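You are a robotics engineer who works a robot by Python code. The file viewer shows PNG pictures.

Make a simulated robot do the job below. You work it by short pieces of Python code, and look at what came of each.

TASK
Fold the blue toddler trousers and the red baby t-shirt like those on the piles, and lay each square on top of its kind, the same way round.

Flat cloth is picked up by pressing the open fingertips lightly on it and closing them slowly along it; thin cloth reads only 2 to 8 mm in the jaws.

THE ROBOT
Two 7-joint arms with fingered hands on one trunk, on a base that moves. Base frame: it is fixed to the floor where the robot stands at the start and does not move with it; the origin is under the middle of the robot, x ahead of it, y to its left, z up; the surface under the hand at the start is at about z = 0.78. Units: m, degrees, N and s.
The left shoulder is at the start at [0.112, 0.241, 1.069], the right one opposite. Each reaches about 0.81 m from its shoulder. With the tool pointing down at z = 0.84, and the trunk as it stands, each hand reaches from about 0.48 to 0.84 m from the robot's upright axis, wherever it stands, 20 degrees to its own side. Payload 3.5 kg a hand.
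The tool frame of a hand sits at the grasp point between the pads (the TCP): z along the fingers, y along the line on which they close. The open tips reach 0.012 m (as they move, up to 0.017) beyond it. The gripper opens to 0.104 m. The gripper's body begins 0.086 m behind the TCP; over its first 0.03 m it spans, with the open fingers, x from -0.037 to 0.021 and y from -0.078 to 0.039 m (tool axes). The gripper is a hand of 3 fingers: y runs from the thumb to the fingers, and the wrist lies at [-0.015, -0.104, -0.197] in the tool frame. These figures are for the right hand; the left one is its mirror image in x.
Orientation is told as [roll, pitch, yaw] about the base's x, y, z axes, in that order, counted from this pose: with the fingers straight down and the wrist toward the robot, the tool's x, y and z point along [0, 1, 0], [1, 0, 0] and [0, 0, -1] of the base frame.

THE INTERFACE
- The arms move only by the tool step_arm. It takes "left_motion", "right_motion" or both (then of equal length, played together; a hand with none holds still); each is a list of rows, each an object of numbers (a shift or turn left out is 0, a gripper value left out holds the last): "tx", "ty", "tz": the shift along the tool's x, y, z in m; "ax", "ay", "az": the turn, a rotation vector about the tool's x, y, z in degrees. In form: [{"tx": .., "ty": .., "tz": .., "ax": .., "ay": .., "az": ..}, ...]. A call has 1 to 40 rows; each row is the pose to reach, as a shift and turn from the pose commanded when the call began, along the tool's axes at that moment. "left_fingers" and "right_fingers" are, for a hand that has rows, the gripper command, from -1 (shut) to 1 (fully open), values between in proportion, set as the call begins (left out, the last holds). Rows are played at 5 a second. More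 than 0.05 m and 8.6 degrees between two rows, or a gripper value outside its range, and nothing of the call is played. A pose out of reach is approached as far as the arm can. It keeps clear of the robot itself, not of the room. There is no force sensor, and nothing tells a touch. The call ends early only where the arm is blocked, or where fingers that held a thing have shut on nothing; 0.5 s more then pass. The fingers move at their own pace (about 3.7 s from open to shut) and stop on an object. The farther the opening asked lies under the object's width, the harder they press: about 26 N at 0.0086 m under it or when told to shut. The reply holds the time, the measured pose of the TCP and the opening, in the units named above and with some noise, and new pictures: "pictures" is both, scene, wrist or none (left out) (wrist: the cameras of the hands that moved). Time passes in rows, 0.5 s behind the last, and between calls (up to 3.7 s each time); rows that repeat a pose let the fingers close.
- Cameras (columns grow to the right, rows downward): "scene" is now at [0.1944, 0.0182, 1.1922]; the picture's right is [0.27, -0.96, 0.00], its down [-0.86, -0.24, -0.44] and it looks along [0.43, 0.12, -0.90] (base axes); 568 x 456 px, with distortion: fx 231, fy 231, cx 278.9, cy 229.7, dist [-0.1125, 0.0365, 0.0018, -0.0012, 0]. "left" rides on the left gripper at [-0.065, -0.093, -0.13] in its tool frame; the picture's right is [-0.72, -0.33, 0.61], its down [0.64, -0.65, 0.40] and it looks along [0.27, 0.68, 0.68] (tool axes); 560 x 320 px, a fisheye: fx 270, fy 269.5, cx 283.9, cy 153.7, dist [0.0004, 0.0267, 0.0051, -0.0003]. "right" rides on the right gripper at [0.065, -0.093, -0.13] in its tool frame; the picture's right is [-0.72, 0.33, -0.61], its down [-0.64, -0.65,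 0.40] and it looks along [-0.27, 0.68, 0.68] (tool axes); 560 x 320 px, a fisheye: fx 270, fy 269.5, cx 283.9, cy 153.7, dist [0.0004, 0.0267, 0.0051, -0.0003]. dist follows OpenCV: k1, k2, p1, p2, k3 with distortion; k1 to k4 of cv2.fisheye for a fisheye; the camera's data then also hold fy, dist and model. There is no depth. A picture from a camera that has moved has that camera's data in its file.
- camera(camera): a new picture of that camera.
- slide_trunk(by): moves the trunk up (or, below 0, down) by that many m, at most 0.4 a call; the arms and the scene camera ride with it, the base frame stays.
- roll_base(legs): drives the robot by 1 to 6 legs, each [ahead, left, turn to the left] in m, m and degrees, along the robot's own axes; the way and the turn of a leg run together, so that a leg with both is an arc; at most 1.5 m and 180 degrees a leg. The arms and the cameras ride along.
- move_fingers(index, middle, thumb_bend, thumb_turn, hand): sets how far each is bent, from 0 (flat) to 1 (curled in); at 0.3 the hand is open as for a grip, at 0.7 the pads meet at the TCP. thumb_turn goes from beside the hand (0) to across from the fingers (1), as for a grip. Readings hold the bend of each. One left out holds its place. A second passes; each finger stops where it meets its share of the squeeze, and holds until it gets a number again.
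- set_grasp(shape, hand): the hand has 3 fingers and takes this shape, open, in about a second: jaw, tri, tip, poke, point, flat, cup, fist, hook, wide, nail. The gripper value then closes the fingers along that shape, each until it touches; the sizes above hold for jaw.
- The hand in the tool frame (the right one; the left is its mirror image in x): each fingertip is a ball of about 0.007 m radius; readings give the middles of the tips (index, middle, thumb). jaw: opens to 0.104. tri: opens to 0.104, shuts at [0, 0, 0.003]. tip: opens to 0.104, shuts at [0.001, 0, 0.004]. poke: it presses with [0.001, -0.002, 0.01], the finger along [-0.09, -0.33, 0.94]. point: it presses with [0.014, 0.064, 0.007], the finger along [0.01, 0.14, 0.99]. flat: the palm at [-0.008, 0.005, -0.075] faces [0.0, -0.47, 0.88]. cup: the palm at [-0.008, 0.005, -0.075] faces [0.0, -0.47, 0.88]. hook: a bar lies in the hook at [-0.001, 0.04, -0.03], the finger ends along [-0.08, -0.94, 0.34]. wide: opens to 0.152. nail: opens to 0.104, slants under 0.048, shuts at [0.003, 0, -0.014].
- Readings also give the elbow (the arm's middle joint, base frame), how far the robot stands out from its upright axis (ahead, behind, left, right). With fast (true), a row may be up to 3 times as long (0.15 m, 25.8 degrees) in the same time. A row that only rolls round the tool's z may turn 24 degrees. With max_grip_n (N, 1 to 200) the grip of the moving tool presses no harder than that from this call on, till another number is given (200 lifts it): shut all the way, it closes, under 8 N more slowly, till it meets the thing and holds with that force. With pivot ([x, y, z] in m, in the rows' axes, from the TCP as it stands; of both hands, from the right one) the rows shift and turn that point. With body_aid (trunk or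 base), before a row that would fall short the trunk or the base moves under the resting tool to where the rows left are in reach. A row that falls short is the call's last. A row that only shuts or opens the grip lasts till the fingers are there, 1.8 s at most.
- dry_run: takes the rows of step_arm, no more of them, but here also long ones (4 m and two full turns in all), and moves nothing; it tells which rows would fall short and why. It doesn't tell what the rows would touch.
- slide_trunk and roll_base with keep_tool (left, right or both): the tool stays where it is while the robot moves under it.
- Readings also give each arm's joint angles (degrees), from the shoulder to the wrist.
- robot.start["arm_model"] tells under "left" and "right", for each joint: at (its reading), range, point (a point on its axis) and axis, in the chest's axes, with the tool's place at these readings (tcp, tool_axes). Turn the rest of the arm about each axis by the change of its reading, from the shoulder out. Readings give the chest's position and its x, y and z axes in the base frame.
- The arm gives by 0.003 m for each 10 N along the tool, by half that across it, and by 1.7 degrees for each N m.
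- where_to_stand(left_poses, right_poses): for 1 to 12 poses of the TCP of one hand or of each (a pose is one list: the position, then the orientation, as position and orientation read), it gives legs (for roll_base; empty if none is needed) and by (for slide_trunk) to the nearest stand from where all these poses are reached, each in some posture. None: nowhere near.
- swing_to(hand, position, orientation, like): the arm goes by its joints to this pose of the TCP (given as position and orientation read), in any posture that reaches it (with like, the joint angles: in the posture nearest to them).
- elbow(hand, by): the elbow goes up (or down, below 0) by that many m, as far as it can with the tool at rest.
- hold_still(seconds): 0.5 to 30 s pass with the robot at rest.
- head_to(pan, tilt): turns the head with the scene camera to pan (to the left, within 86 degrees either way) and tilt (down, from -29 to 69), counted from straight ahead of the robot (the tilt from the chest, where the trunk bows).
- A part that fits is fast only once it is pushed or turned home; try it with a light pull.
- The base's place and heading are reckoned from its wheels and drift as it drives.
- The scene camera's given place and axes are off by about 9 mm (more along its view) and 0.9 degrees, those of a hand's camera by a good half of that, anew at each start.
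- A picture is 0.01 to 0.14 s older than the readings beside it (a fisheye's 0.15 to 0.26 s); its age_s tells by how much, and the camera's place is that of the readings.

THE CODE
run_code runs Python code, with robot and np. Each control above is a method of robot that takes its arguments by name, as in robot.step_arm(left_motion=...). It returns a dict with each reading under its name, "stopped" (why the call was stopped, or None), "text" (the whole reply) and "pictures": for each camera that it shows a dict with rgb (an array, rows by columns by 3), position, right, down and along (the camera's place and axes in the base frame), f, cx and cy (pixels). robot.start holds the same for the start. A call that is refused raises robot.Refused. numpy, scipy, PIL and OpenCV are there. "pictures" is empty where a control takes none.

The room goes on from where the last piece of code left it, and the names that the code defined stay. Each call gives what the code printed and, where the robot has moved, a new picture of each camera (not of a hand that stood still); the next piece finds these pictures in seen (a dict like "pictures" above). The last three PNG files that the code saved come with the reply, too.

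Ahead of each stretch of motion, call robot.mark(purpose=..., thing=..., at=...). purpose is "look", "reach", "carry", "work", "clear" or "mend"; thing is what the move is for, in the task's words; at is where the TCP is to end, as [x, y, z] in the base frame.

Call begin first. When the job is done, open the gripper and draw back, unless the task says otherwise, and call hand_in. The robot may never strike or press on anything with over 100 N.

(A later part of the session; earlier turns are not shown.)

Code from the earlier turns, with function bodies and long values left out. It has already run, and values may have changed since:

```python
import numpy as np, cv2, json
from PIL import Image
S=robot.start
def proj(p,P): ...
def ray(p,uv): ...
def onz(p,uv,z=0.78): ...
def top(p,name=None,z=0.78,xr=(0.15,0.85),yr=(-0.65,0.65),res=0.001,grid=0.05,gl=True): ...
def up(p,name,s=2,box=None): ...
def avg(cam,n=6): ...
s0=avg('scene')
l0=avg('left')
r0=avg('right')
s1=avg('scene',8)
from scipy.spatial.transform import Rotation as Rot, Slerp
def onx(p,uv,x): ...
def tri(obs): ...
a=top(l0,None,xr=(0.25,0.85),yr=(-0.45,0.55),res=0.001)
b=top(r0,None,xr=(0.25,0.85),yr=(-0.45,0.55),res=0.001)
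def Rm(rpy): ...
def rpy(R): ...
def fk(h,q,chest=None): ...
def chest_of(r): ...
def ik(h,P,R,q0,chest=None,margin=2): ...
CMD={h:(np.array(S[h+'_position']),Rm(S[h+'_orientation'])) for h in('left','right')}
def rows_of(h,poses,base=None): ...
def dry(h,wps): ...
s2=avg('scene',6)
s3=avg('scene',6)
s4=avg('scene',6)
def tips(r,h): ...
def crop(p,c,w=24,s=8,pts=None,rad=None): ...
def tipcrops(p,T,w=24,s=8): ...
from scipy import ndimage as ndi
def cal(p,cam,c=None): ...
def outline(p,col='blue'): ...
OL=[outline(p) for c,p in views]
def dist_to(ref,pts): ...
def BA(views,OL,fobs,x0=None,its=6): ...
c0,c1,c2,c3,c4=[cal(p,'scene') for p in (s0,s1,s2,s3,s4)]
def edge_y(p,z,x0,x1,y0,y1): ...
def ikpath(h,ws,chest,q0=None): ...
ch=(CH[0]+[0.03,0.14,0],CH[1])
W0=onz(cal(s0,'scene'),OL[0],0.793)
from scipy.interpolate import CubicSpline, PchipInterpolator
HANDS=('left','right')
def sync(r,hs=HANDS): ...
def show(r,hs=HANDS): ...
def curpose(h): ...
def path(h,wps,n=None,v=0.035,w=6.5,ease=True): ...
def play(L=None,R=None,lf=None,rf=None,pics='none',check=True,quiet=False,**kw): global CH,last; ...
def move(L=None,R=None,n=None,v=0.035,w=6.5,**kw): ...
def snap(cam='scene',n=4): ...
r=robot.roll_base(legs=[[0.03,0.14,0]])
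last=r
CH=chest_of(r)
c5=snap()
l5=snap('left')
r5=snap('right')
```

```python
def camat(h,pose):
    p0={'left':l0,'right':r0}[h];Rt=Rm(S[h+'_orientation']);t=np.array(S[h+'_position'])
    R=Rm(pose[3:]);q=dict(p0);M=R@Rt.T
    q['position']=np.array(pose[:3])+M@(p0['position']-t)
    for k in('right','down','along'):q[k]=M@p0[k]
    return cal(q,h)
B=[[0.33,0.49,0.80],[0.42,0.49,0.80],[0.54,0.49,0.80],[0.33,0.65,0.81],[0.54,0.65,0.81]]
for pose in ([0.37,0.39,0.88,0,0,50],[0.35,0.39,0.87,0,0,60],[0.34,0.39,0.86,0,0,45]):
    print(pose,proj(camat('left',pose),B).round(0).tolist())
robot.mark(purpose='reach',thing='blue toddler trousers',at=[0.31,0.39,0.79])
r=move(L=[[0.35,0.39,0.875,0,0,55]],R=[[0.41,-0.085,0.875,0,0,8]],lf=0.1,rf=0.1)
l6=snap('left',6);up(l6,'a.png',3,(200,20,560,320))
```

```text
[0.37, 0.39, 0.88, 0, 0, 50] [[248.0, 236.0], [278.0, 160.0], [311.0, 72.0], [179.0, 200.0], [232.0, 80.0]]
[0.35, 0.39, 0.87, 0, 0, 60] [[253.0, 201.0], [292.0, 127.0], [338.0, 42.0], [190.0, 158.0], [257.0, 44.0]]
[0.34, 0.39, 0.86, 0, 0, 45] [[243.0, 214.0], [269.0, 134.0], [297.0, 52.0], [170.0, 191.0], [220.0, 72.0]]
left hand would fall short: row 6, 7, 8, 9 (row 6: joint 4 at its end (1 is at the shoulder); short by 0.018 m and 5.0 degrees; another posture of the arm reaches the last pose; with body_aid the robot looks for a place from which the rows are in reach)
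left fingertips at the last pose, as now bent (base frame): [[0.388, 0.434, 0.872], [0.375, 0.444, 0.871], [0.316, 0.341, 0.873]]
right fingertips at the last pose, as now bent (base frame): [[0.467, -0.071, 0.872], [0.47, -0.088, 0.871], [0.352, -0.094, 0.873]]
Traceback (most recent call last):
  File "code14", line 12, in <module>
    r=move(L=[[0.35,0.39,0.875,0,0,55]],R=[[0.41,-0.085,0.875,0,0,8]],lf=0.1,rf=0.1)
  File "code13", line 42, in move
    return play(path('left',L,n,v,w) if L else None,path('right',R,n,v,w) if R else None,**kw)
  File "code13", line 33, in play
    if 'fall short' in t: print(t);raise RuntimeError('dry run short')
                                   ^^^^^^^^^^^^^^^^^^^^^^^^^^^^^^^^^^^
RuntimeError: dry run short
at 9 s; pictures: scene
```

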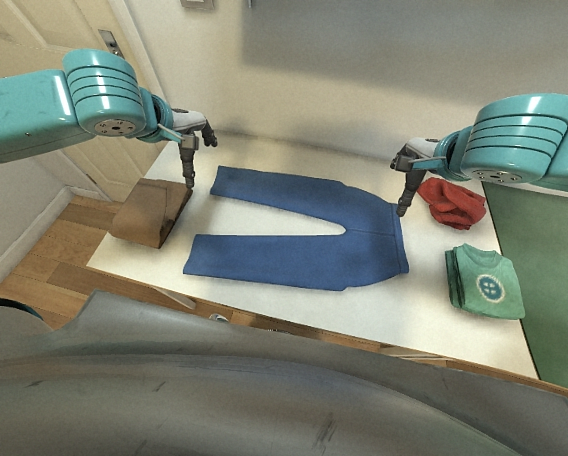

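```python
import itertools
hm=np.zeros((320,560),np.uint8)
cv2.fillPoly(hm,[np.array([(0,125),(110,85),(190,75),(245,110),(278,135),(262,168),(200,145),(265,225),(345,290),(335,320),(0,320)])],1)
out=[]
for x,y,z,yaw,ro in itertools.product((0.36,0.39,0.42),(0.39,0.43,0.47),(0.88,0.92),(20,35,50,65),(0,15,30)):
    pose=[x,y,z,0,0,yaw];R=Rot.from_euler('z',yaw,degrees=True).as_matrix()@Rm([ro,0,0]);pose[3:]=rpy(R)
    pts=np.array([[xx,yy,0.805] for xx in np.linspace(0.33,0.54,6) for yy in (0.49,0.53)])
    uv=proj(camat('left',pose),pts).round().astype(int)
    ok=[(0<=u<560 and 0<=v<320 and not hm[v,u]) for u,v in uv]
    wr=np.array(pose[:3])+R@[0.015,-0.104,-0.197];d=np.linalg.norm(wr-[0.094,0.381,1.212])
    if d>0.255: out.append((-sum(ok),yaw+ro+300*abs(y-.39),np.round(pose,2).tolist(),round(d,3)))
out.sort()
for o in out[:10]:print(o)
```

```text
(-12, 58.999999999999986, [0.42, 0.47, 0.92, 15.0, 0.0, 20.0], np.float64(0.261))
(-12, 61.99999999999999, [0.36, 0.43, 0.88, 30.0, 0.0, 20.0], np.float64(0.259))
(-12, 61.99999999999999, [0.39, 0.43, 0.92, 30.0, 0.0, 20.0], np.float64(0.263))
(-12, 61.99999999999999, [0.42, 0.43, 0.92, 30.0, 0.0, 20.0], np.float64(0.289))
(-12, 65.0, [0.36, 0.39, 0.88, 30.0, 0.0, 35.0], np.float64(0.302))
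(-12, 65.0, [0.36, 0.39, 0.92, 15.0, 0.0, 50.0], np.float64(0.265))
(-12, 65.0, [0.36, 0.39, 0.92, 30.0, 0.0, 35.0], np.float64(0.284))
(-12, 65.0, [0.39, 0.39, 0.92, 30.0, 0.0, 35.0], np.float64(0.308))
(-12, 73.99999999999999, [0.39, 0.47, 0.88, 30.0, 0.0, 20.0], np.float64(0.276))
(-12, 73.99999999999999, [0.39, 0.47, 0.92, 30.0, 0.0, 20.0], np.float64(0.256))
at 9 s; pictures: none, as the robot has not moved
```

```python
r=move(L=[[0.37,0.425,0.885,28,0,20]],R=[[0.41,-0.085,0.875,0,0,8]],lf=0.1,rf=0.1)
l6=snap('left',6);up(l6,'a.png',3,(200,20,560,320))
top(l6,'b.png',z=0.812,xr=(0.28,0.58),yr=(0.44,0.70),res=0.0004)
```

```text
t 11.2 stopped None
  left [0.3707, 0.4253, 0.8849] [28.0, -0.2, 19.7] w 0.0572 bend [0.48, 0.48, 0.48, 1.0] err [ 0.7  0.3 -0.1]
     tips [[0.4057, 0.4346, 0.8798], [0.4006, 0.4483, 0.8864], [0.3362, 0.4146, 0.8827]] q [83.8, 46.6, -114.0, 138.7, 34.6, -115.1, 106.0]
  right [0.4095, -0.0849, 0.874] [-0.1, -0.2, 7.9] w 0.0579 bend [0.48, 0.48, 0.48, 1.0] err [-0.5  0.1 -1. ]
     tips [[0.4445, -0.0742, 0.8698], [0.447, -0.0903, 0.8696], [0.3738, -0.0892, 0.8707]] q [82.0, 66.8, -110.4, 139.5, 20.2, -65.1, 84.8]
at 11 s; pictures: scene, right, left, a.png, b.png
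```

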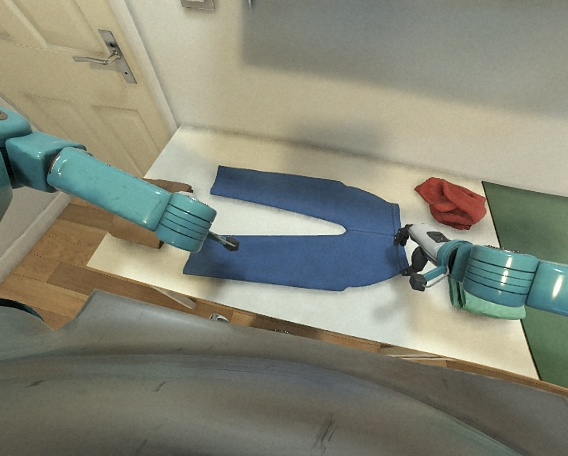

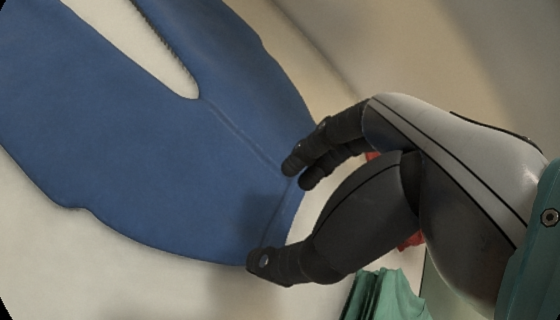

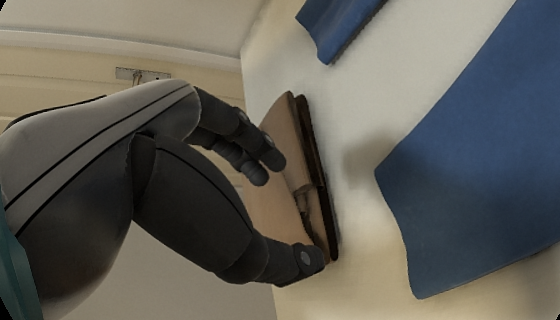

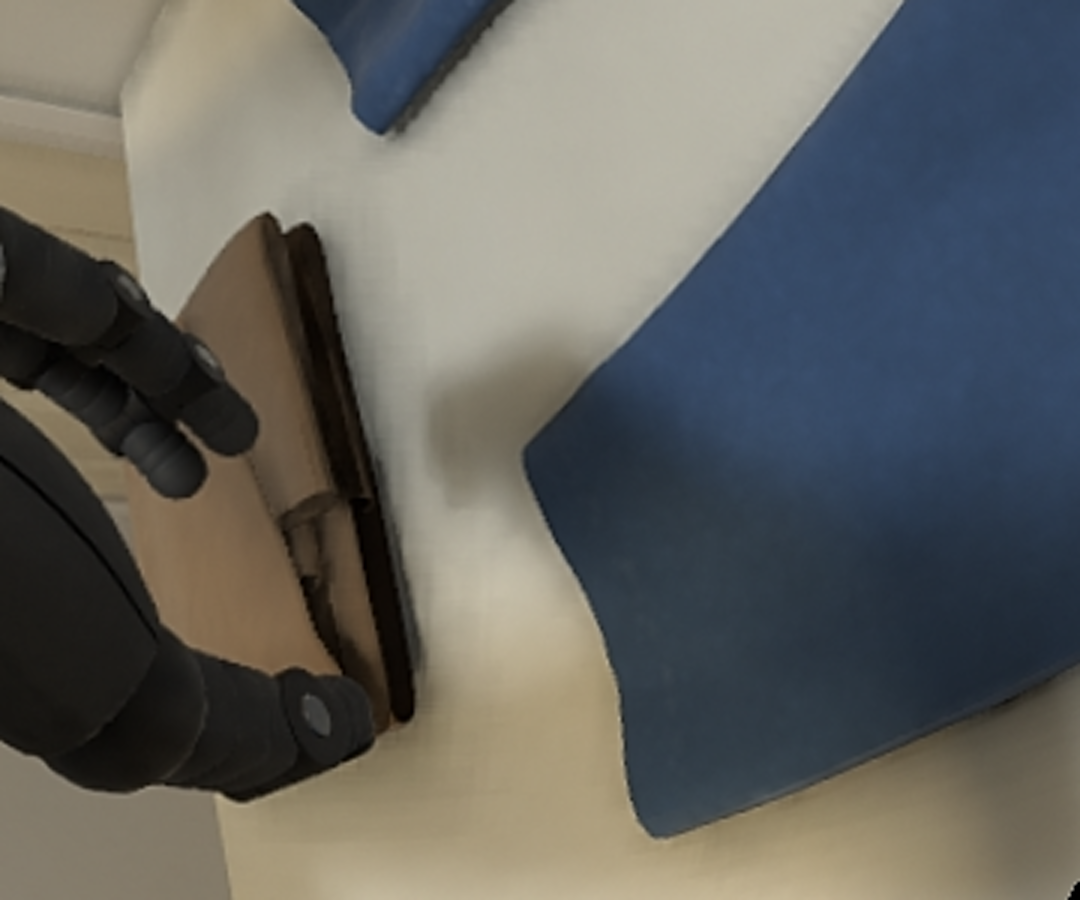

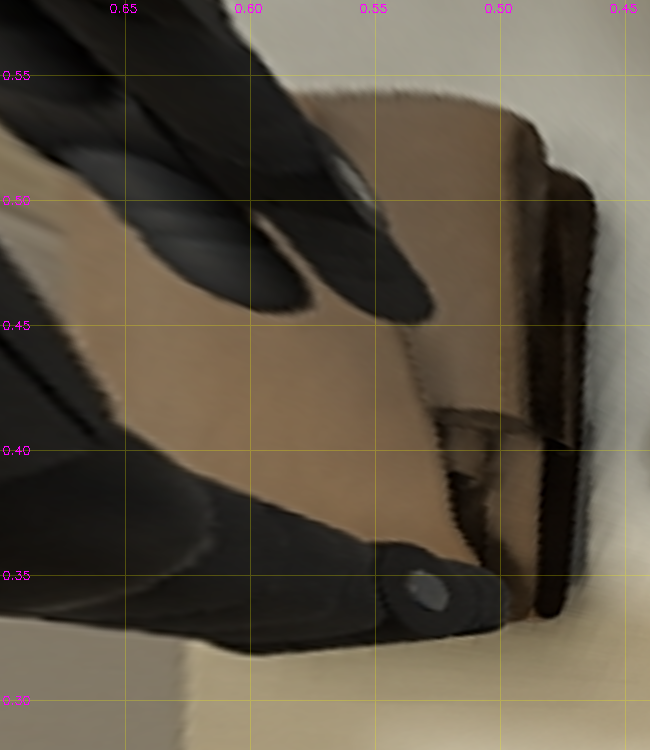

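```python
l6=snap('left',24)
im=l6['rgb'][75:280,255:360].astype(float)/255
im=(255*np.clip(im*1.3,0,1)**0.5).astype(np.uint8)
im=cv2.resize(im,None,fx=7,fy=7,interpolation=cv2.INTER_CUBIC)
Image.fromarray(np.rot90(im,-1)).save('a.png')
r6=snap('right',16)
im=r6['rgb'][255:320,330:440].astype(float)/255
Image.fromarray(cv2.resize((255*np.clip(im*1.3,0,1)**0.6).astype(np.uint8),None,fx=8,fy=8,interpolation=cv2.INTER_CUBIC)).save('b.png')
```

```text
at 11 s; pictures: a.png, b.png
```

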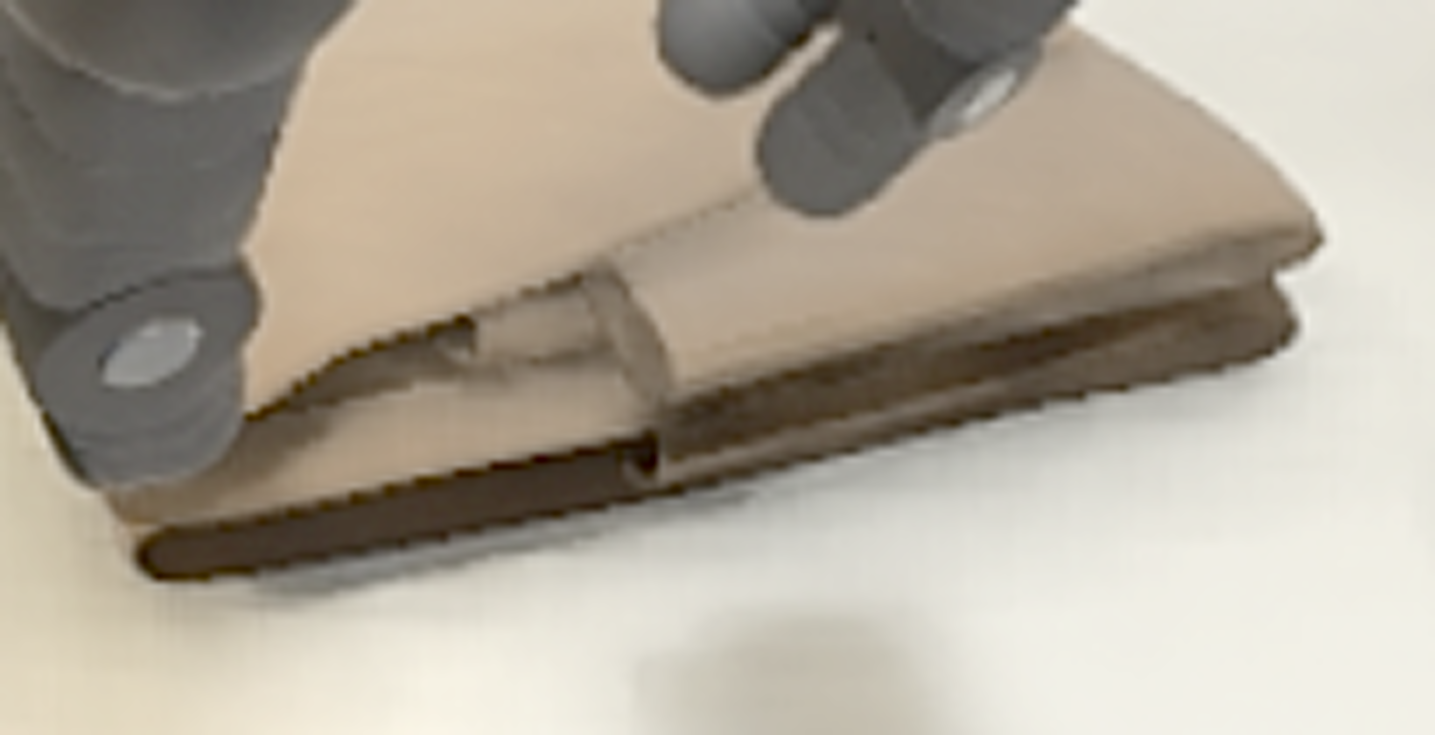

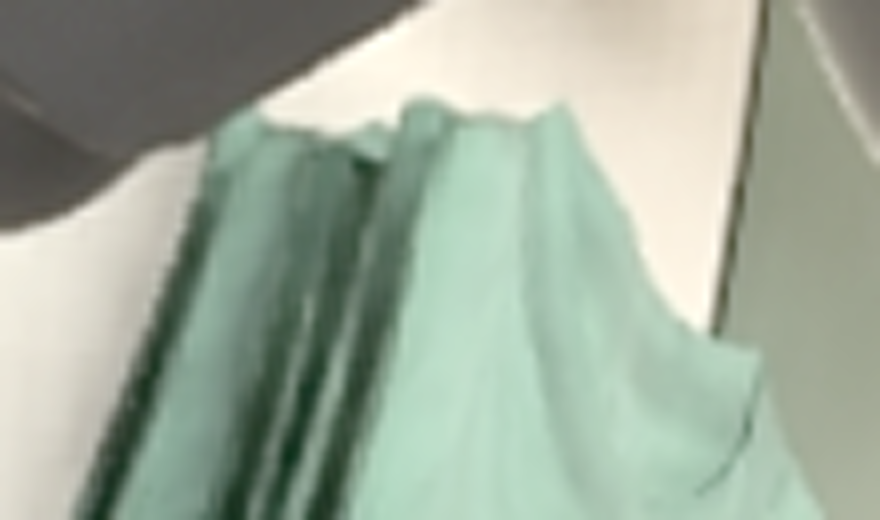

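```python
robot.mark(purpose='reach',thing='blue toddler trousers',at=[0.314,0.394,0.793])
r=move(L=[[0.318,0.397,0.84,3,0,5],[0.314,0.394,0.808,0,0,4.3]],R=[[0.401,-0.080,0.808,0,0,15]],lf=-0.22,rf=-0.22)
print(r['left_fingertips'],r['right_fingertips'])
def both(name='a.png',s=2,n=3,g=0.75):
    global pl,pr
    pl=snap('left',n);pr=snap('right',n)
    im=np.hstack([pl['rgb'][:,140:500],pr['rgb'][:,60:420]])
    im=(255*(im/255.)**g).astype(np.uint8)
    Image.fromarray(cv2.resize(im,None,fx=s,fy=s,interpolation=cv2.INTER_CUBIC)).save(name)
both()
a=top(pl,None,z=0.79,xr=(0.24,0.44),yr=(0.28,0.48),res=0.0004,grid=0.02)
b=top(pr,None,z=0.79,xr=(0.31,0.51),yr=(-0.18,0.02),res=0.0004,grid=0.02)
Image.fromarray(np.hstack([a,b])).save('b.png')
```

```text
left hand would fall short: row 2, 3, 4, 5, 6, 7, 8 (row 2: joint 4 at its end (1 is at the shoulder); short by 0.006 m and 3.0 degrees; another posture of the arm reaches the last pose; with body_aid the robot looks for a place from which the rows are in reach)
left fingertips at the last pose, as now bent (base frame): [[0.351, 0.39, 0.804], [0.349, 0.407, 0.804], [0.278, 0.391, 0.805]]
right fingertips at the last pose, as now bent (base frame): [[0.434, -0.065, 0.804], [0.439, -0.082, 0.804], [0.366, -0.09, 0.805]]
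Traceback (most recent call last):
  File "code18", line 3, in <module>
    r=move(L=[[0.318,0.397,0.84,3,0,5],[0.314,0.394,0.808,0,0,4.3]],R=[[0.401,-0.080,0.808,0,0,15]],lf=-0.22,rf=-0.22)
  File "code13", line 42, in move
    return play(path('left',L,n,v,w) if L else None,path('right',R,n,v,w) if R else None,**kw)
  File "code13", line 33, in play
    if 'fall short' in t: print(t);raise RuntimeError('dry run short')
                                   ^^^^^^^^^^^^^^^^^^^^^^^^^^^^^^^^^^^
RuntimeError: dry run short
at 11 s; pictures: scene
```

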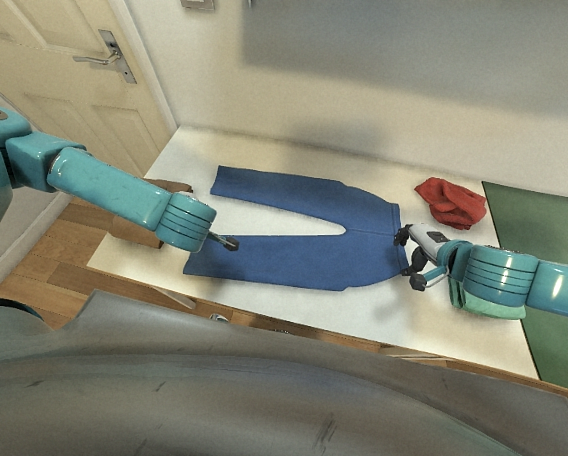

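```python
def wd(h,pose,chest=None):
    cp,cR=chest or CH;s=1 if h=='left' else -1
    R=Rm(pose[3:]);wr=np.array(pose[:3])+R@[0.015*s,-0.104,-0.197]
    return round(float(np.linalg.norm(wr-(cp+cR@[0.02,0.2405*s,0]))),3)
print(wd('left',[0.314,0.394,0.808,0,0,4.3]),wd('left',[0.314,0.394,0.793,0,0,4.3]),wd('left',[0.355,0.405,0.83,10,0,10]),wd('left',curpose('left')))
r=move(L=[[0.355,0.405,0.828,10,0,10],[0.314,0.394,0.806,0,0,4.3]],R=[[0.401,-0.080,0.806,0,0,15]],lf=-0.22,rf=-0.22)
print(r['left_fingertips'],r['right_fingertips'])
def both(name='a.png',s=2,n=3,g=0.75):
    global pl,pr
    pl=snap('left',n);pr=snap('right',n)
    im=np.hstack([pl['rgb'][:,140:500],pr['rgb'][:,60:420]])
    im=(255*(im/255.)**g).astype(np.uint8)
    Image.fromarray(cv2.resize(im,None,fx=s,fy=s,interpolation=cv2.INTER_CUBIC)).save(name)
both()
a=top(pl,None,z=0.79,xr=(0.24,0.44),yr=(0.28,0.48),res=0.0004,grid=0.02)
b=top(pr,None,z=0.79,xr=(0.31,0.51),yr=(-0.18,0.02),res=0.0004,grid=0.02)
Image.fromarray(np.hstack([a,b])).save('b.png')
```

```text
0.237 0.25 0.246 0.26
t 13.1 stopped None
  left [0.3136, 0.3936, 0.8057] [0.0, -0.2, 4.2] w 0.0407 bend [0.55, 0.55, 0.54, 1.0] err [-0.4 -0.4 -0.3]
     tips [[0.3414, 0.3899, 0.8011], [0.3399, 0.4072, 0.8023], [0.2858, 0.3923, 0.803]] q [64.5, 67.8, -122.1, 142.8, -9.1, -76.5, 107.7]
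  right [0.4004, -0.08, 0.806] [-0.2, 0.1, 15.1] w 0.0409 bend [0.54, 0.54, 0.54, 1.0] err [-0.6  0.   0. ]
     tips [[0.4249, -0.0667, 0.8015], [0.4297, -0.0835, 0.8026], [0.3736, -0.0869, 0.8038]] q [72.3, 63.2, -113.3, 130.0, 8.0, -54.8, 84.6]
[[-0.0057, 0.0274, 0.0047], [0.0116, 0.0272, 0.0035], [0.0007, -0.0278, 0.0026]] [[0.0065, 0.0271, 0.0044], [-0.011, 0.0274, 0.0034], [0.0003, -0.0277, 0.0022]]
at 13 s; pictures: scene, right, left, a.png, b.png
```

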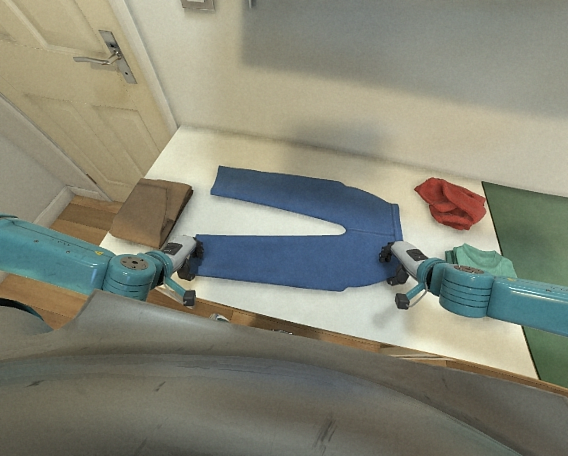

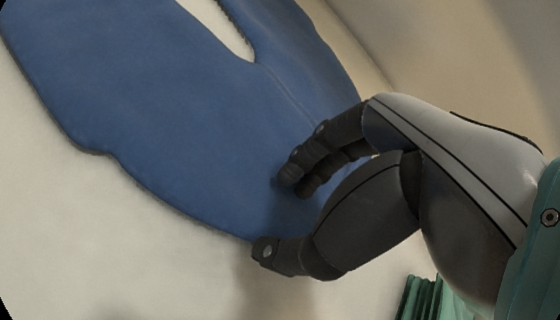

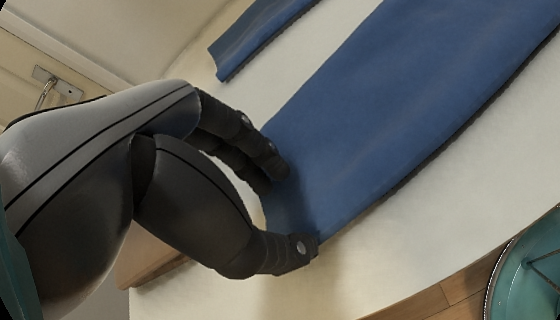

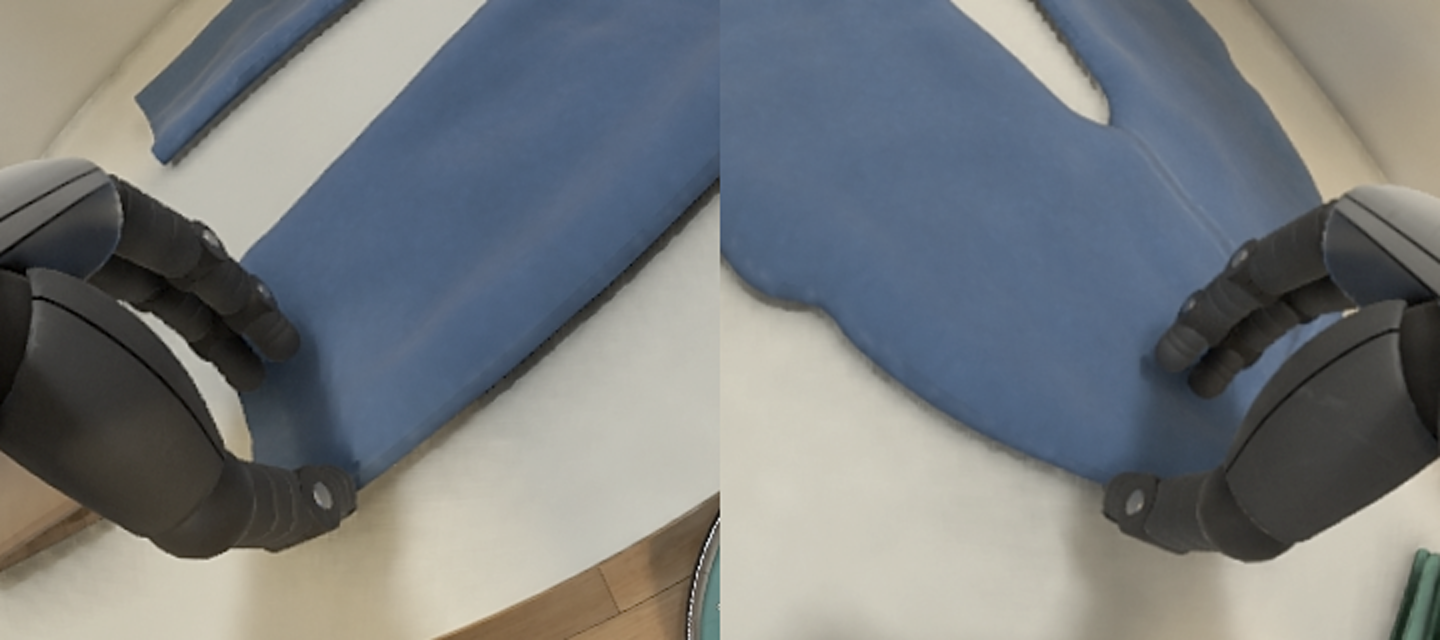

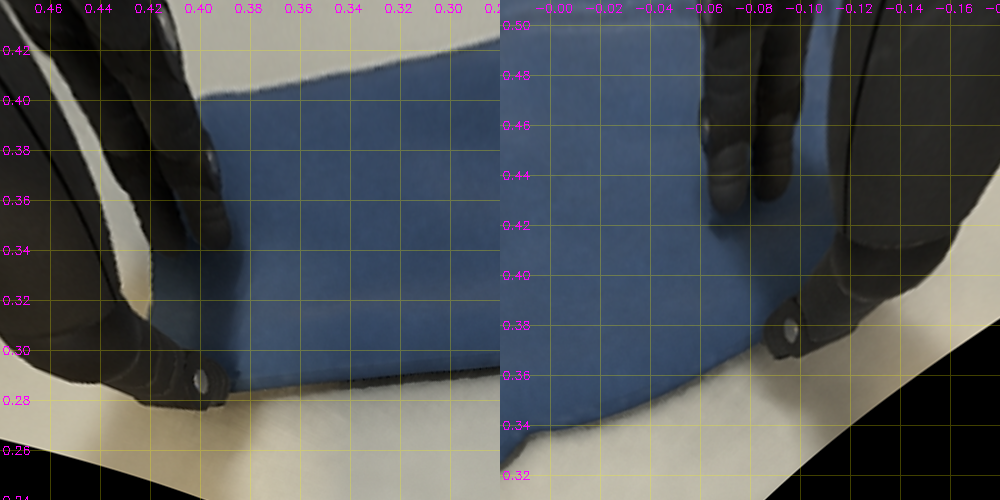

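```python
r=move(L=[[0.311,0.393,0.794,0,-3,4.3]],R=[[0.398,-0.081,0.794,0,-3,15]],n=3)
print(r['left_fingertips'],r['right_fingertips'])
both()
```

```text
t 14.2 stopped None
  left [0.3113, 0.3932, 0.794] [-0.1, -3.0, 4.3] w 0.0407 bend [0.55, 0.55, 0.54, 1.0] err [0.3 0.2 0. ]
     tips [[0.3393, 0.3896, 0.7908], [0.3377, 0.4068, 0.7919], [0.2837, 0.3918, 0.7899]] q [60.8, 66.2, -123.1, 140.7, -16.1, -78.0, 110.9]
  right [0.3978, -0.0807, 0.794] [0.1, -2.9, 15.2] w 0.0409 bend [0.54, 0.54, 0.54, 1.0] err [-0.2  0.3  0. ]
     tips [[0.4224, -0.0673, 0.791], [0.4273, -0.0841, 0.792], [0.3711, -0.0876, 0.7904]] q [67.8, 63.6, -113.0, 128.9, -0.5, -53.5, 88.6]
[[-0.0057, 0.0274, 0.0047], [0.0116, 0.0272, 0.0035], [0.0007, -0.0278, 0.0026]] [[0.0065, 0.0271, 0.0044], [-0.011, 0.0274, 0.0034], [0.0003, -0.0277, 0.0022]]
at 14 s; pictures: scene, right, left, a.png
```

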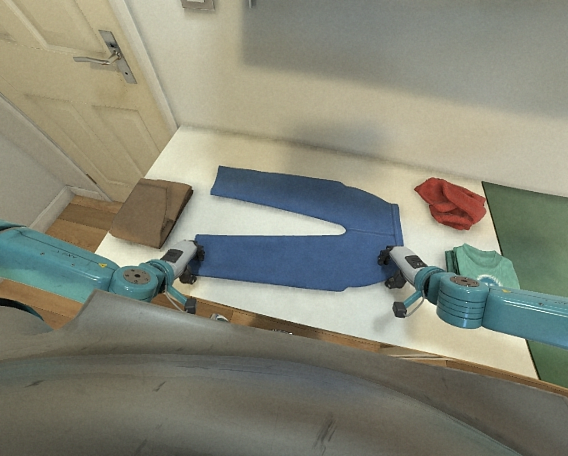

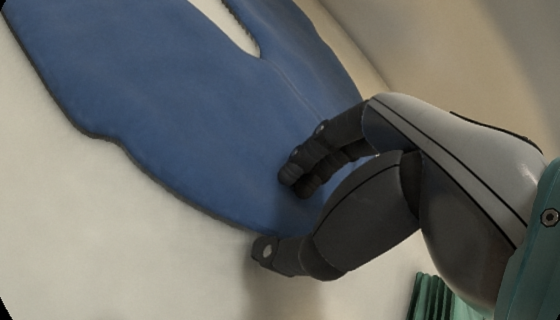

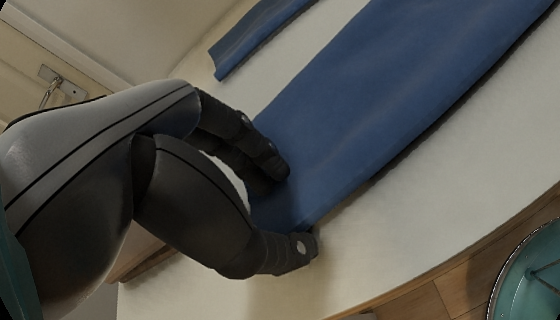

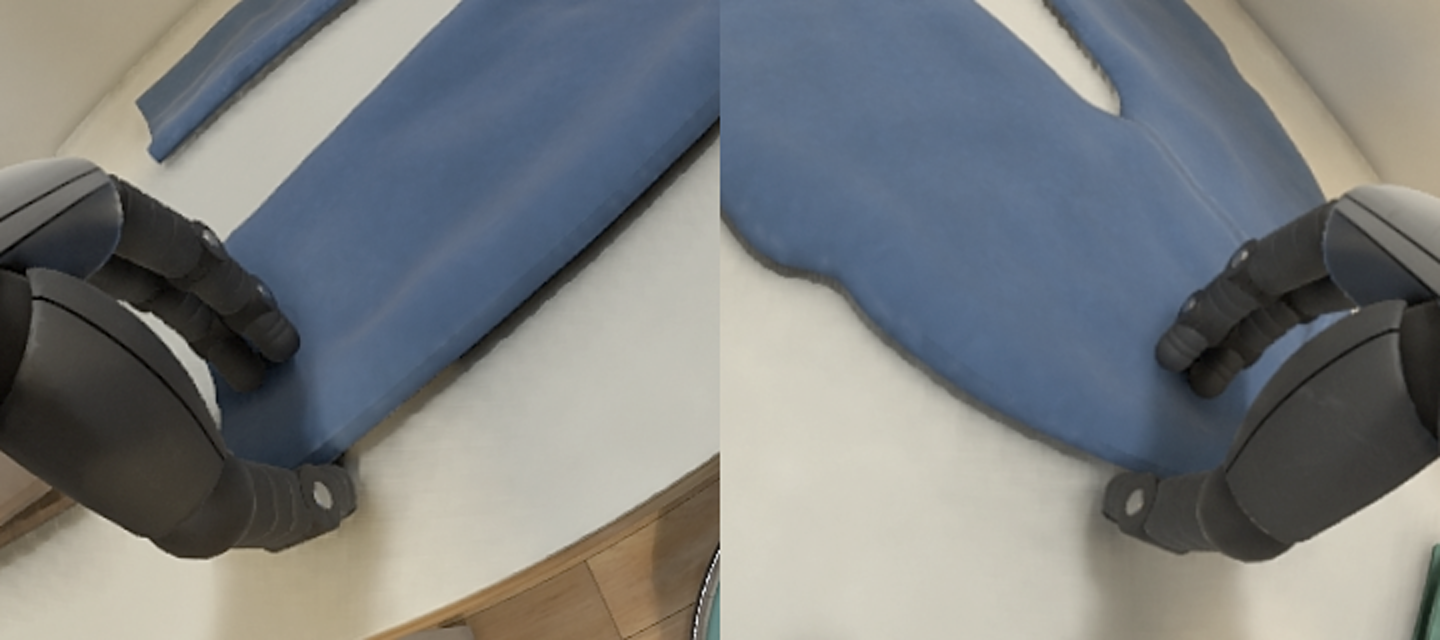

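```python
r=move(L=[[0.311,0.393,0.791,0,-3,4.3]],R=[[0.398,-0.081,0.791,0,-3,15]],n=1)
print(r['left_fingertips'],r['right_fingertips'])
both()
```

```text
t 14.6 stopped None
  left [0.3109, 0.3928, 0.7935] [-0.2, -3.0, 4.3] w 0.0409 bend [0.55, 0.55, 0.54, 1.0] err [-0.1 -0.2  2.5]
     tips [[0.3389, 0.3892, 0.7903], [0.3373, 0.4064, 0.7914], [0.2834, 0.3915, 0.7895]] q [60.7, 66.1, -122.9, 140.5, -16.1, -77.8, 110.9]
  right [0.3976, -0.0807, 0.7935] [0.1, -2.9, 15.2] w 0.0411 bend [0.54, 0.54, 0.53, 1.0] err [-0.4  0.3  2.5]
     tips [[0.4222, -0.0673, 0.7905], [0.4271, -0.0841, 0.7915], [0.3709, -0.0876, 0.7899]] q [67.7, 63.5, -112.9, 128.6, -0.5, -53.5, 88.6]
[[-0.0057, 0.0274, 0.0047], [0.0116, 0.0272, 0.0035], [0.0008, -0.0277, 0.0026]] [[0.0065, 0.0271, 0.0044], [-0.011, 0.0274, 0.0034], [0.0003, -0.0277, 0.0022]]
at 15 s; pictures: scene, a.png
```

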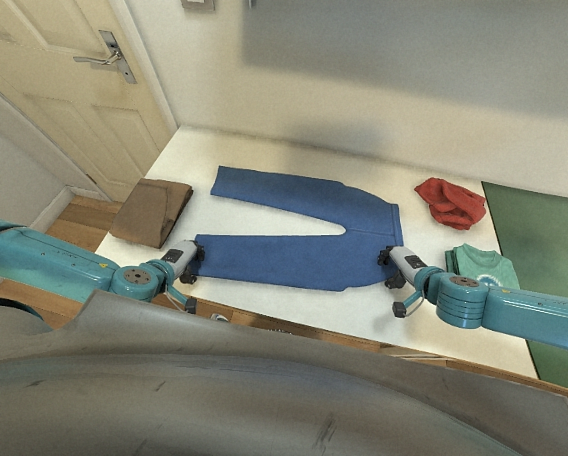

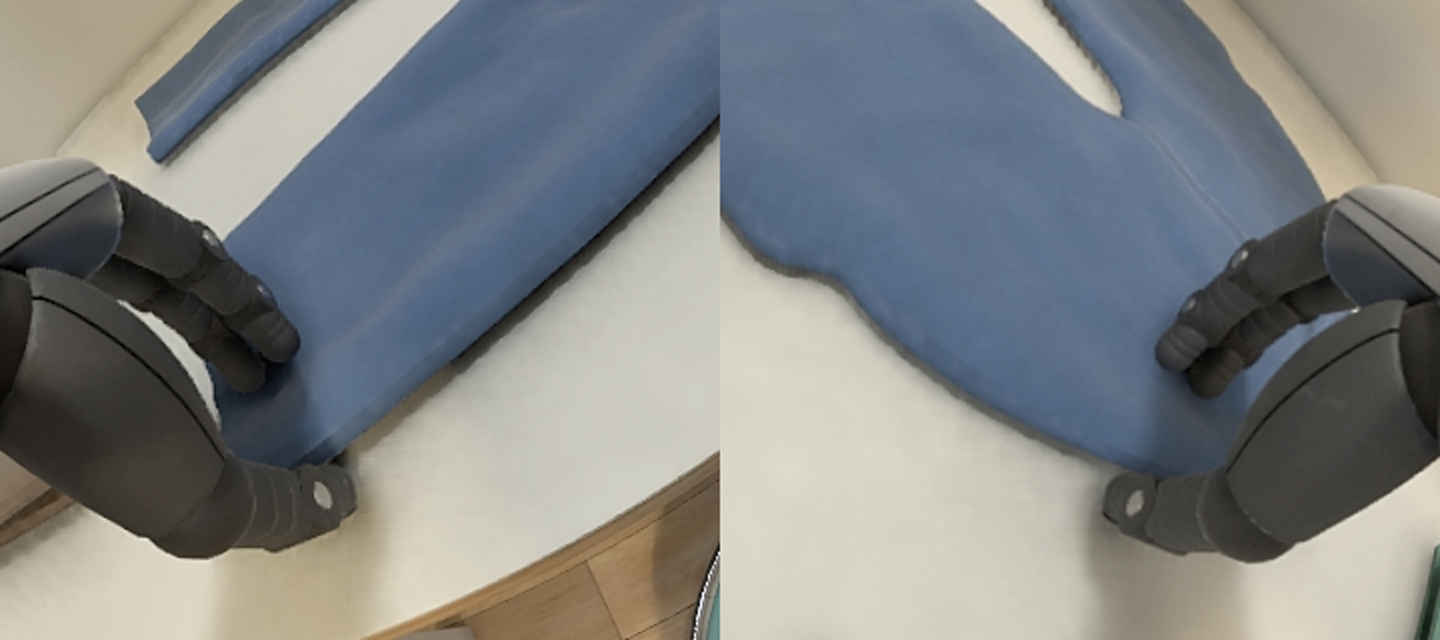

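```python
ZT=0.7825
r=move(L=[[0.311,0.393,0.7922,0,-3,4.3]],R=[[0.398,-0.081,0.7922,0,-3,15]],n=8,lf=-1,rf=-1)
print(r['left_fingertips'],r['right_fingertips'])
both()
```

```text
t 18.4 stopped None
  left [0.3117, 0.392, 0.7937] [-0.2, -3.1, 4.3] w 0.0 bend [0.7, 0.72, 0.69, 1.0] err [ 0.7 -1.   1.5]
     tips [[0.3142, 0.3859, 0.79], [0.3102, 0.403, 0.7899], [0.3019, 0.3918, 0.7907]] q [60.6, 66.0, -122.9, 140.5, -16.2, -78.0, 110.9]
  right [0.3986, -0.0803, 0.7937] [0.2, -3.1, 15.2] w 0.0 bend [0.7, 0.71, 0.69, 1.0] err [0.6 0.7 1.5]
     tips [[0.3982, -0.0743, 0.7896], [0.4021, -0.0866, 0.7897], [0.3879, -0.084, 0.7894]] q [67.7, 63.5, -112.8, 128.6, -0.7, -53.4, 88.7]
[[-0.0063, 0.0018, 0.0038], [0.0111, -0.0009, 0.0037], [0.0005, -0.0099, 0.0025]] [[0.0059, 0.001, 0.0042], [-0.007, 0.0015, 0.0041], [-0.0008, -0.0115, 0.0037]]
at 18 s; pictures: scene, right, left, a.png
```

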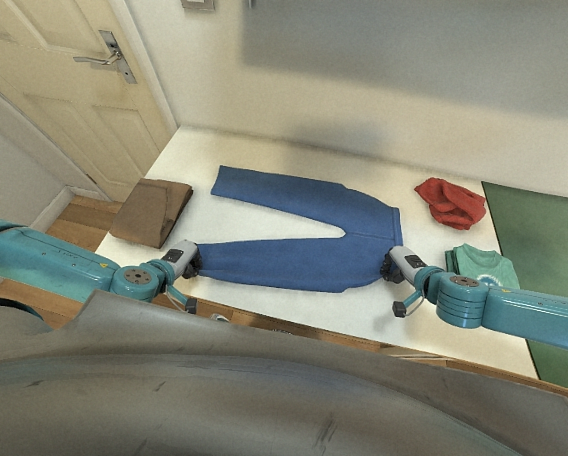

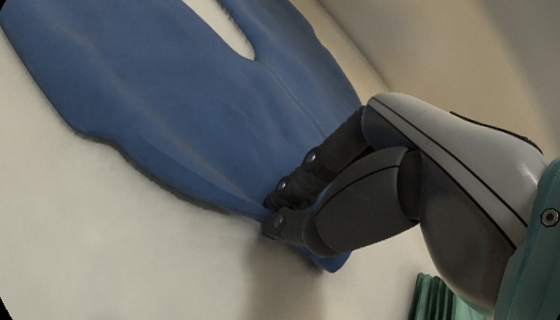

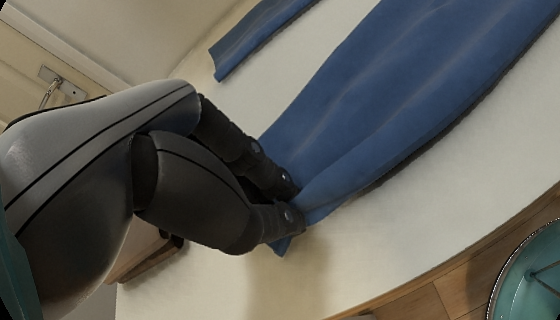

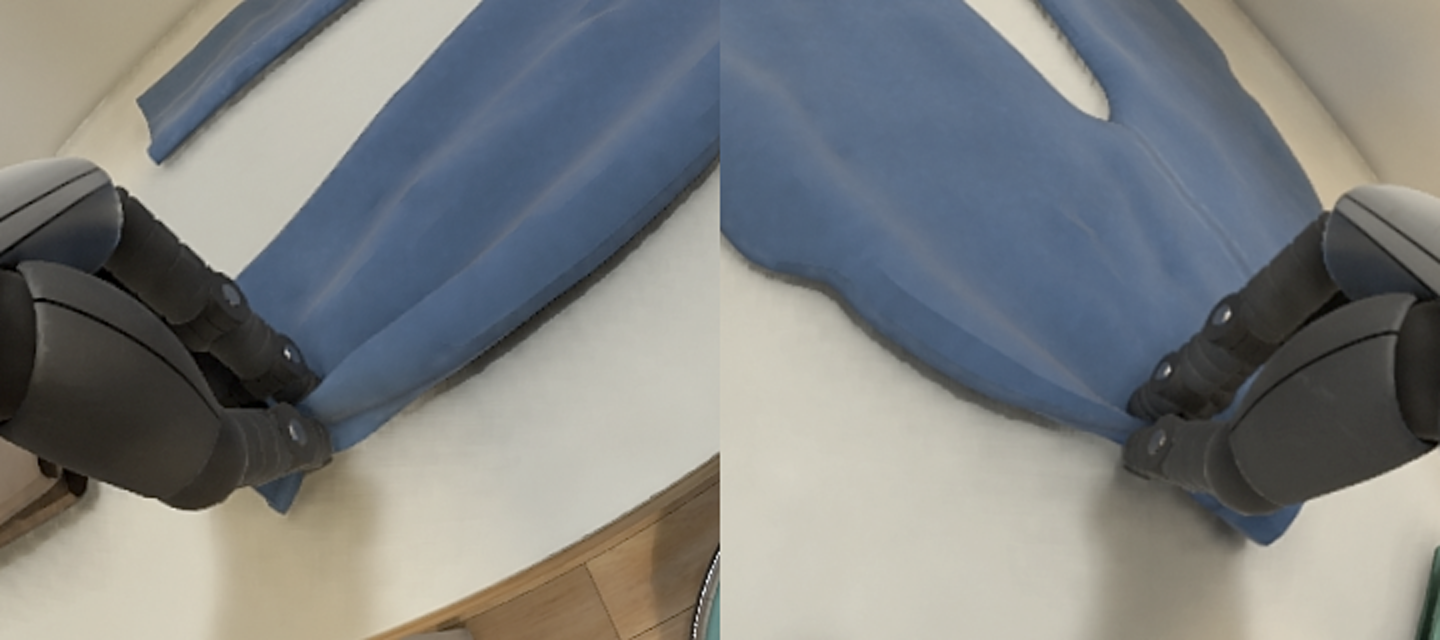

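```python
robot.mark(purpose='work',thing='fold the blue toddler trousers leg on leg',at=[0.645,0.415,0.815])
Lw=[[0.345,0.395,0.822,0,0,4.3],[0.405,0.399,0.88,0,0,4.3],[0.475,0.404,0.915,0,0,4.3]]
Rw=[[0.415,-0.081,0.82,0,0,13],[0.455,-0.078,0.857,0,0,9],[0.505,-0.074,0.875,0,0,5]]
print([wd('left',w) for w in Lw])
r=move(L=Lw,R=Rw,n=12)
both()
c=snap();up(c,'b.png',3,(130,120,470,330))
```

```text
[0.244, 0.249, 0.296]
t 21.8 stopped None
  left [0.4753, 0.4039, 0.9152] [-0.1, -0.2, 4.2] w 0.0 bend [0.7, 0.72, 0.69, 1.0] err [ 0.3 -0.1  0.2]
     tips [[0.4776, 0.3977, 0.9114], [0.4736, 0.4149, 0.9115], [0.4654, 0.4037, 0.9127]] q [90.1, 66.5, -105.2, 130.7, 35.3, -67.1, 83.6]
  right [0.5046, -0.0747, 0.875] [0.2, -0.1, 5.2] w 0.0 bend [0.7, 0.71, 0.69, 1.0] err [-0.4 -0.7  0. ]
     tips [[0.5051, -0.0687, 0.8708], [0.5067, -0.0815, 0.8709], [0.4932, -0.0765, 0.8713]] q [85.9, 55.7, -106.3, 120.4, 32.3, -59.5, 80.1]
at 22 s; pictures: scene, right, left, a.png, b.png
```

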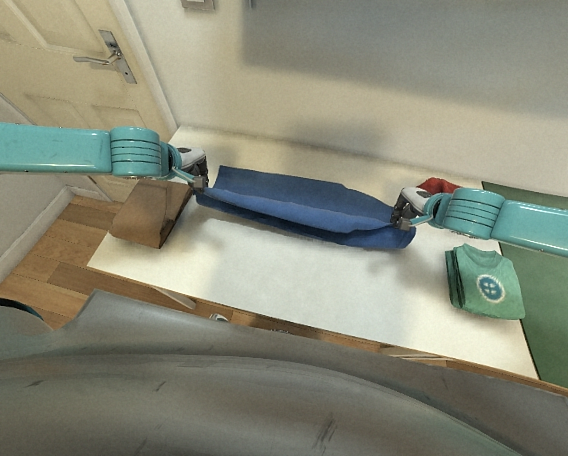

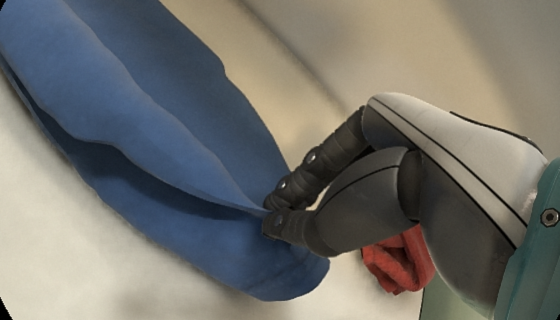

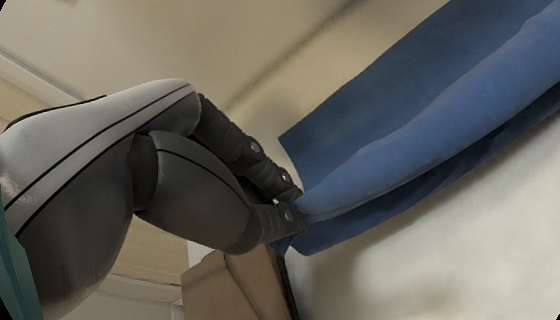

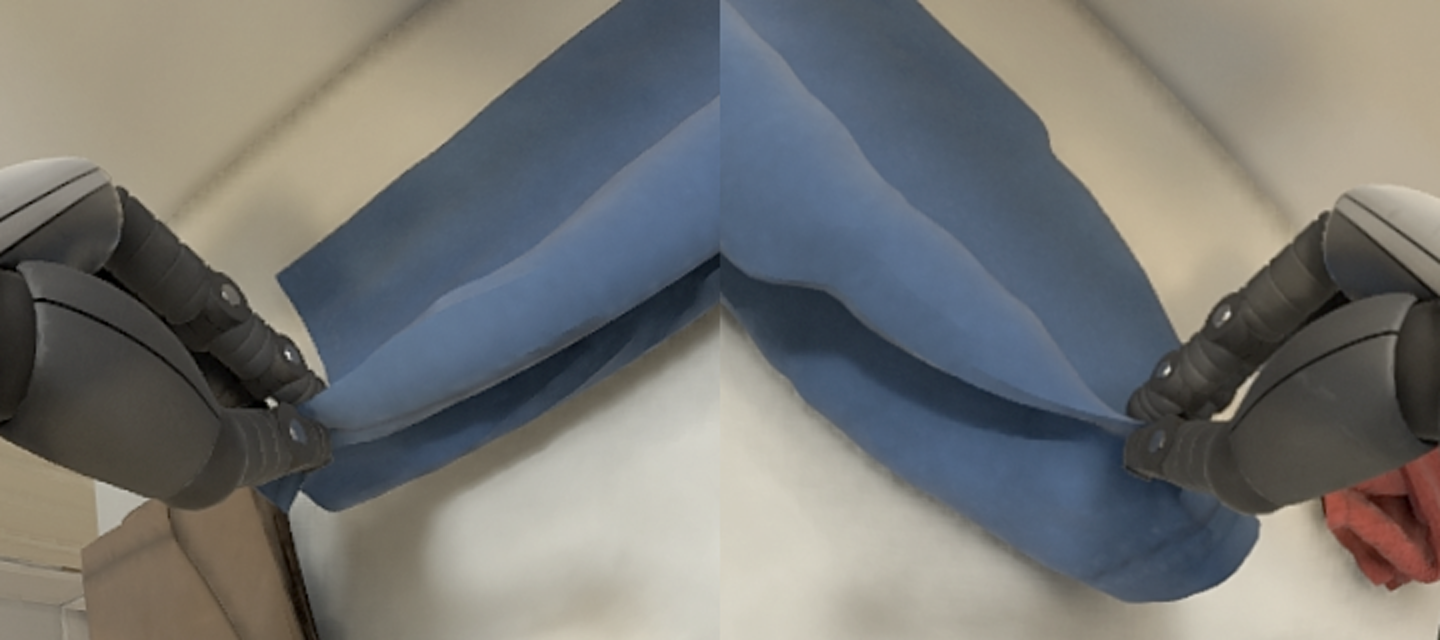

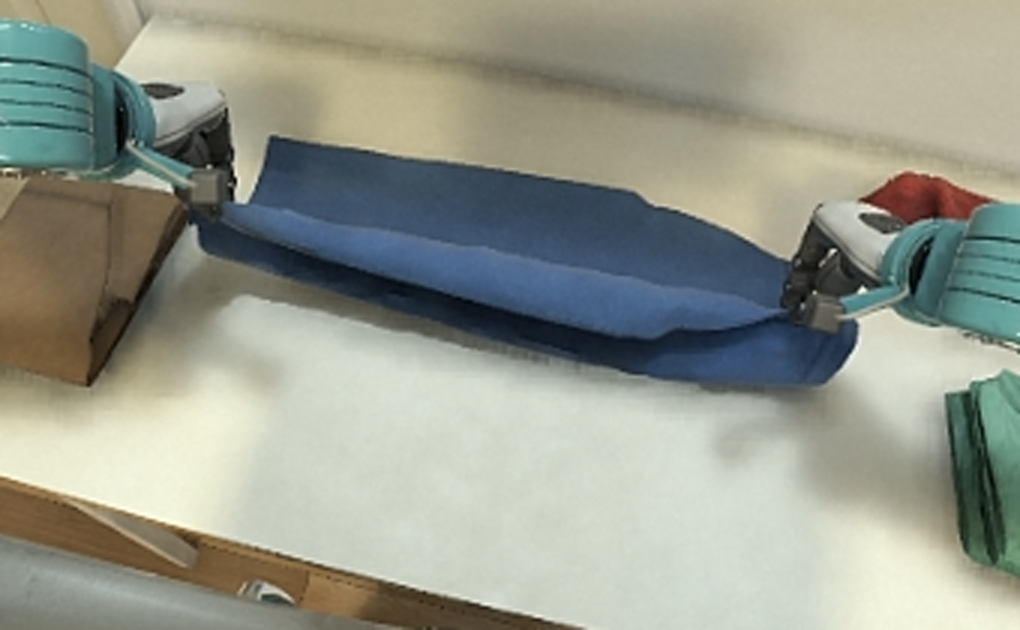

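```python
Lw=[[0.545,0.409,0.895,0,14,4.3],[0.595,0.413,0.855,0,25,4.3],[0.618,0.415,0.822,0,28,4.3]]
Rw=[[0.548,-0.073,0.868,0,15,2],[0.582,-0.072,0.842,0,28,-1],[0.598,-0.071,0.820,0,33,-3]]
print([wd('left',w) for w in Lw],[wd('right',w) for w in Rw])
r=move(L=Lw,R=Rw,n=12)
both()
c=snap();up(c,'b.png',3,(130,120,470,330))
top(c,'c.png',z=0.797,xr=(0.4,0.75),yr=(-0.2,0.5),res=0.0006)
```

```text
[0.412, 0.51, 0.552] [0.425, 0.511, 0.551]
t 25.0 stopped None
  left [0.6188, 0.415, 0.8221] [0.1, 27.9, 4.2] w 0.0 bend [0.71, 0.72, 0.69, 1.0] err [0.8 0.  0.1]
     tips [[0.618, 0.4092, 0.8183], [0.6155, 0.4259, 0.8193], [0.6089, 0.4148, 0.8245]] q [83.0, 28.2, -99.5, 48.9, 86.6, -61.8, 27.6]
  right [0.5978, -0.0711, 0.8199] [0.1, 33.1, -2.7] w 0.0 bend [0.7, 0.71, 0.69, 1.0] err [-0.2 -0.1 -0.1]
     tips [[0.5966, -0.0651, 0.8158], [0.5965, -0.078, 0.8156], [0.5861, -0.0713, 0.8231]] q [83.2, 22.2, -100.7, 49.7, 88.2, -66.4, 32.1]
at 25 s; pictures: scene, right, left, a.png, b.png, c.png
```

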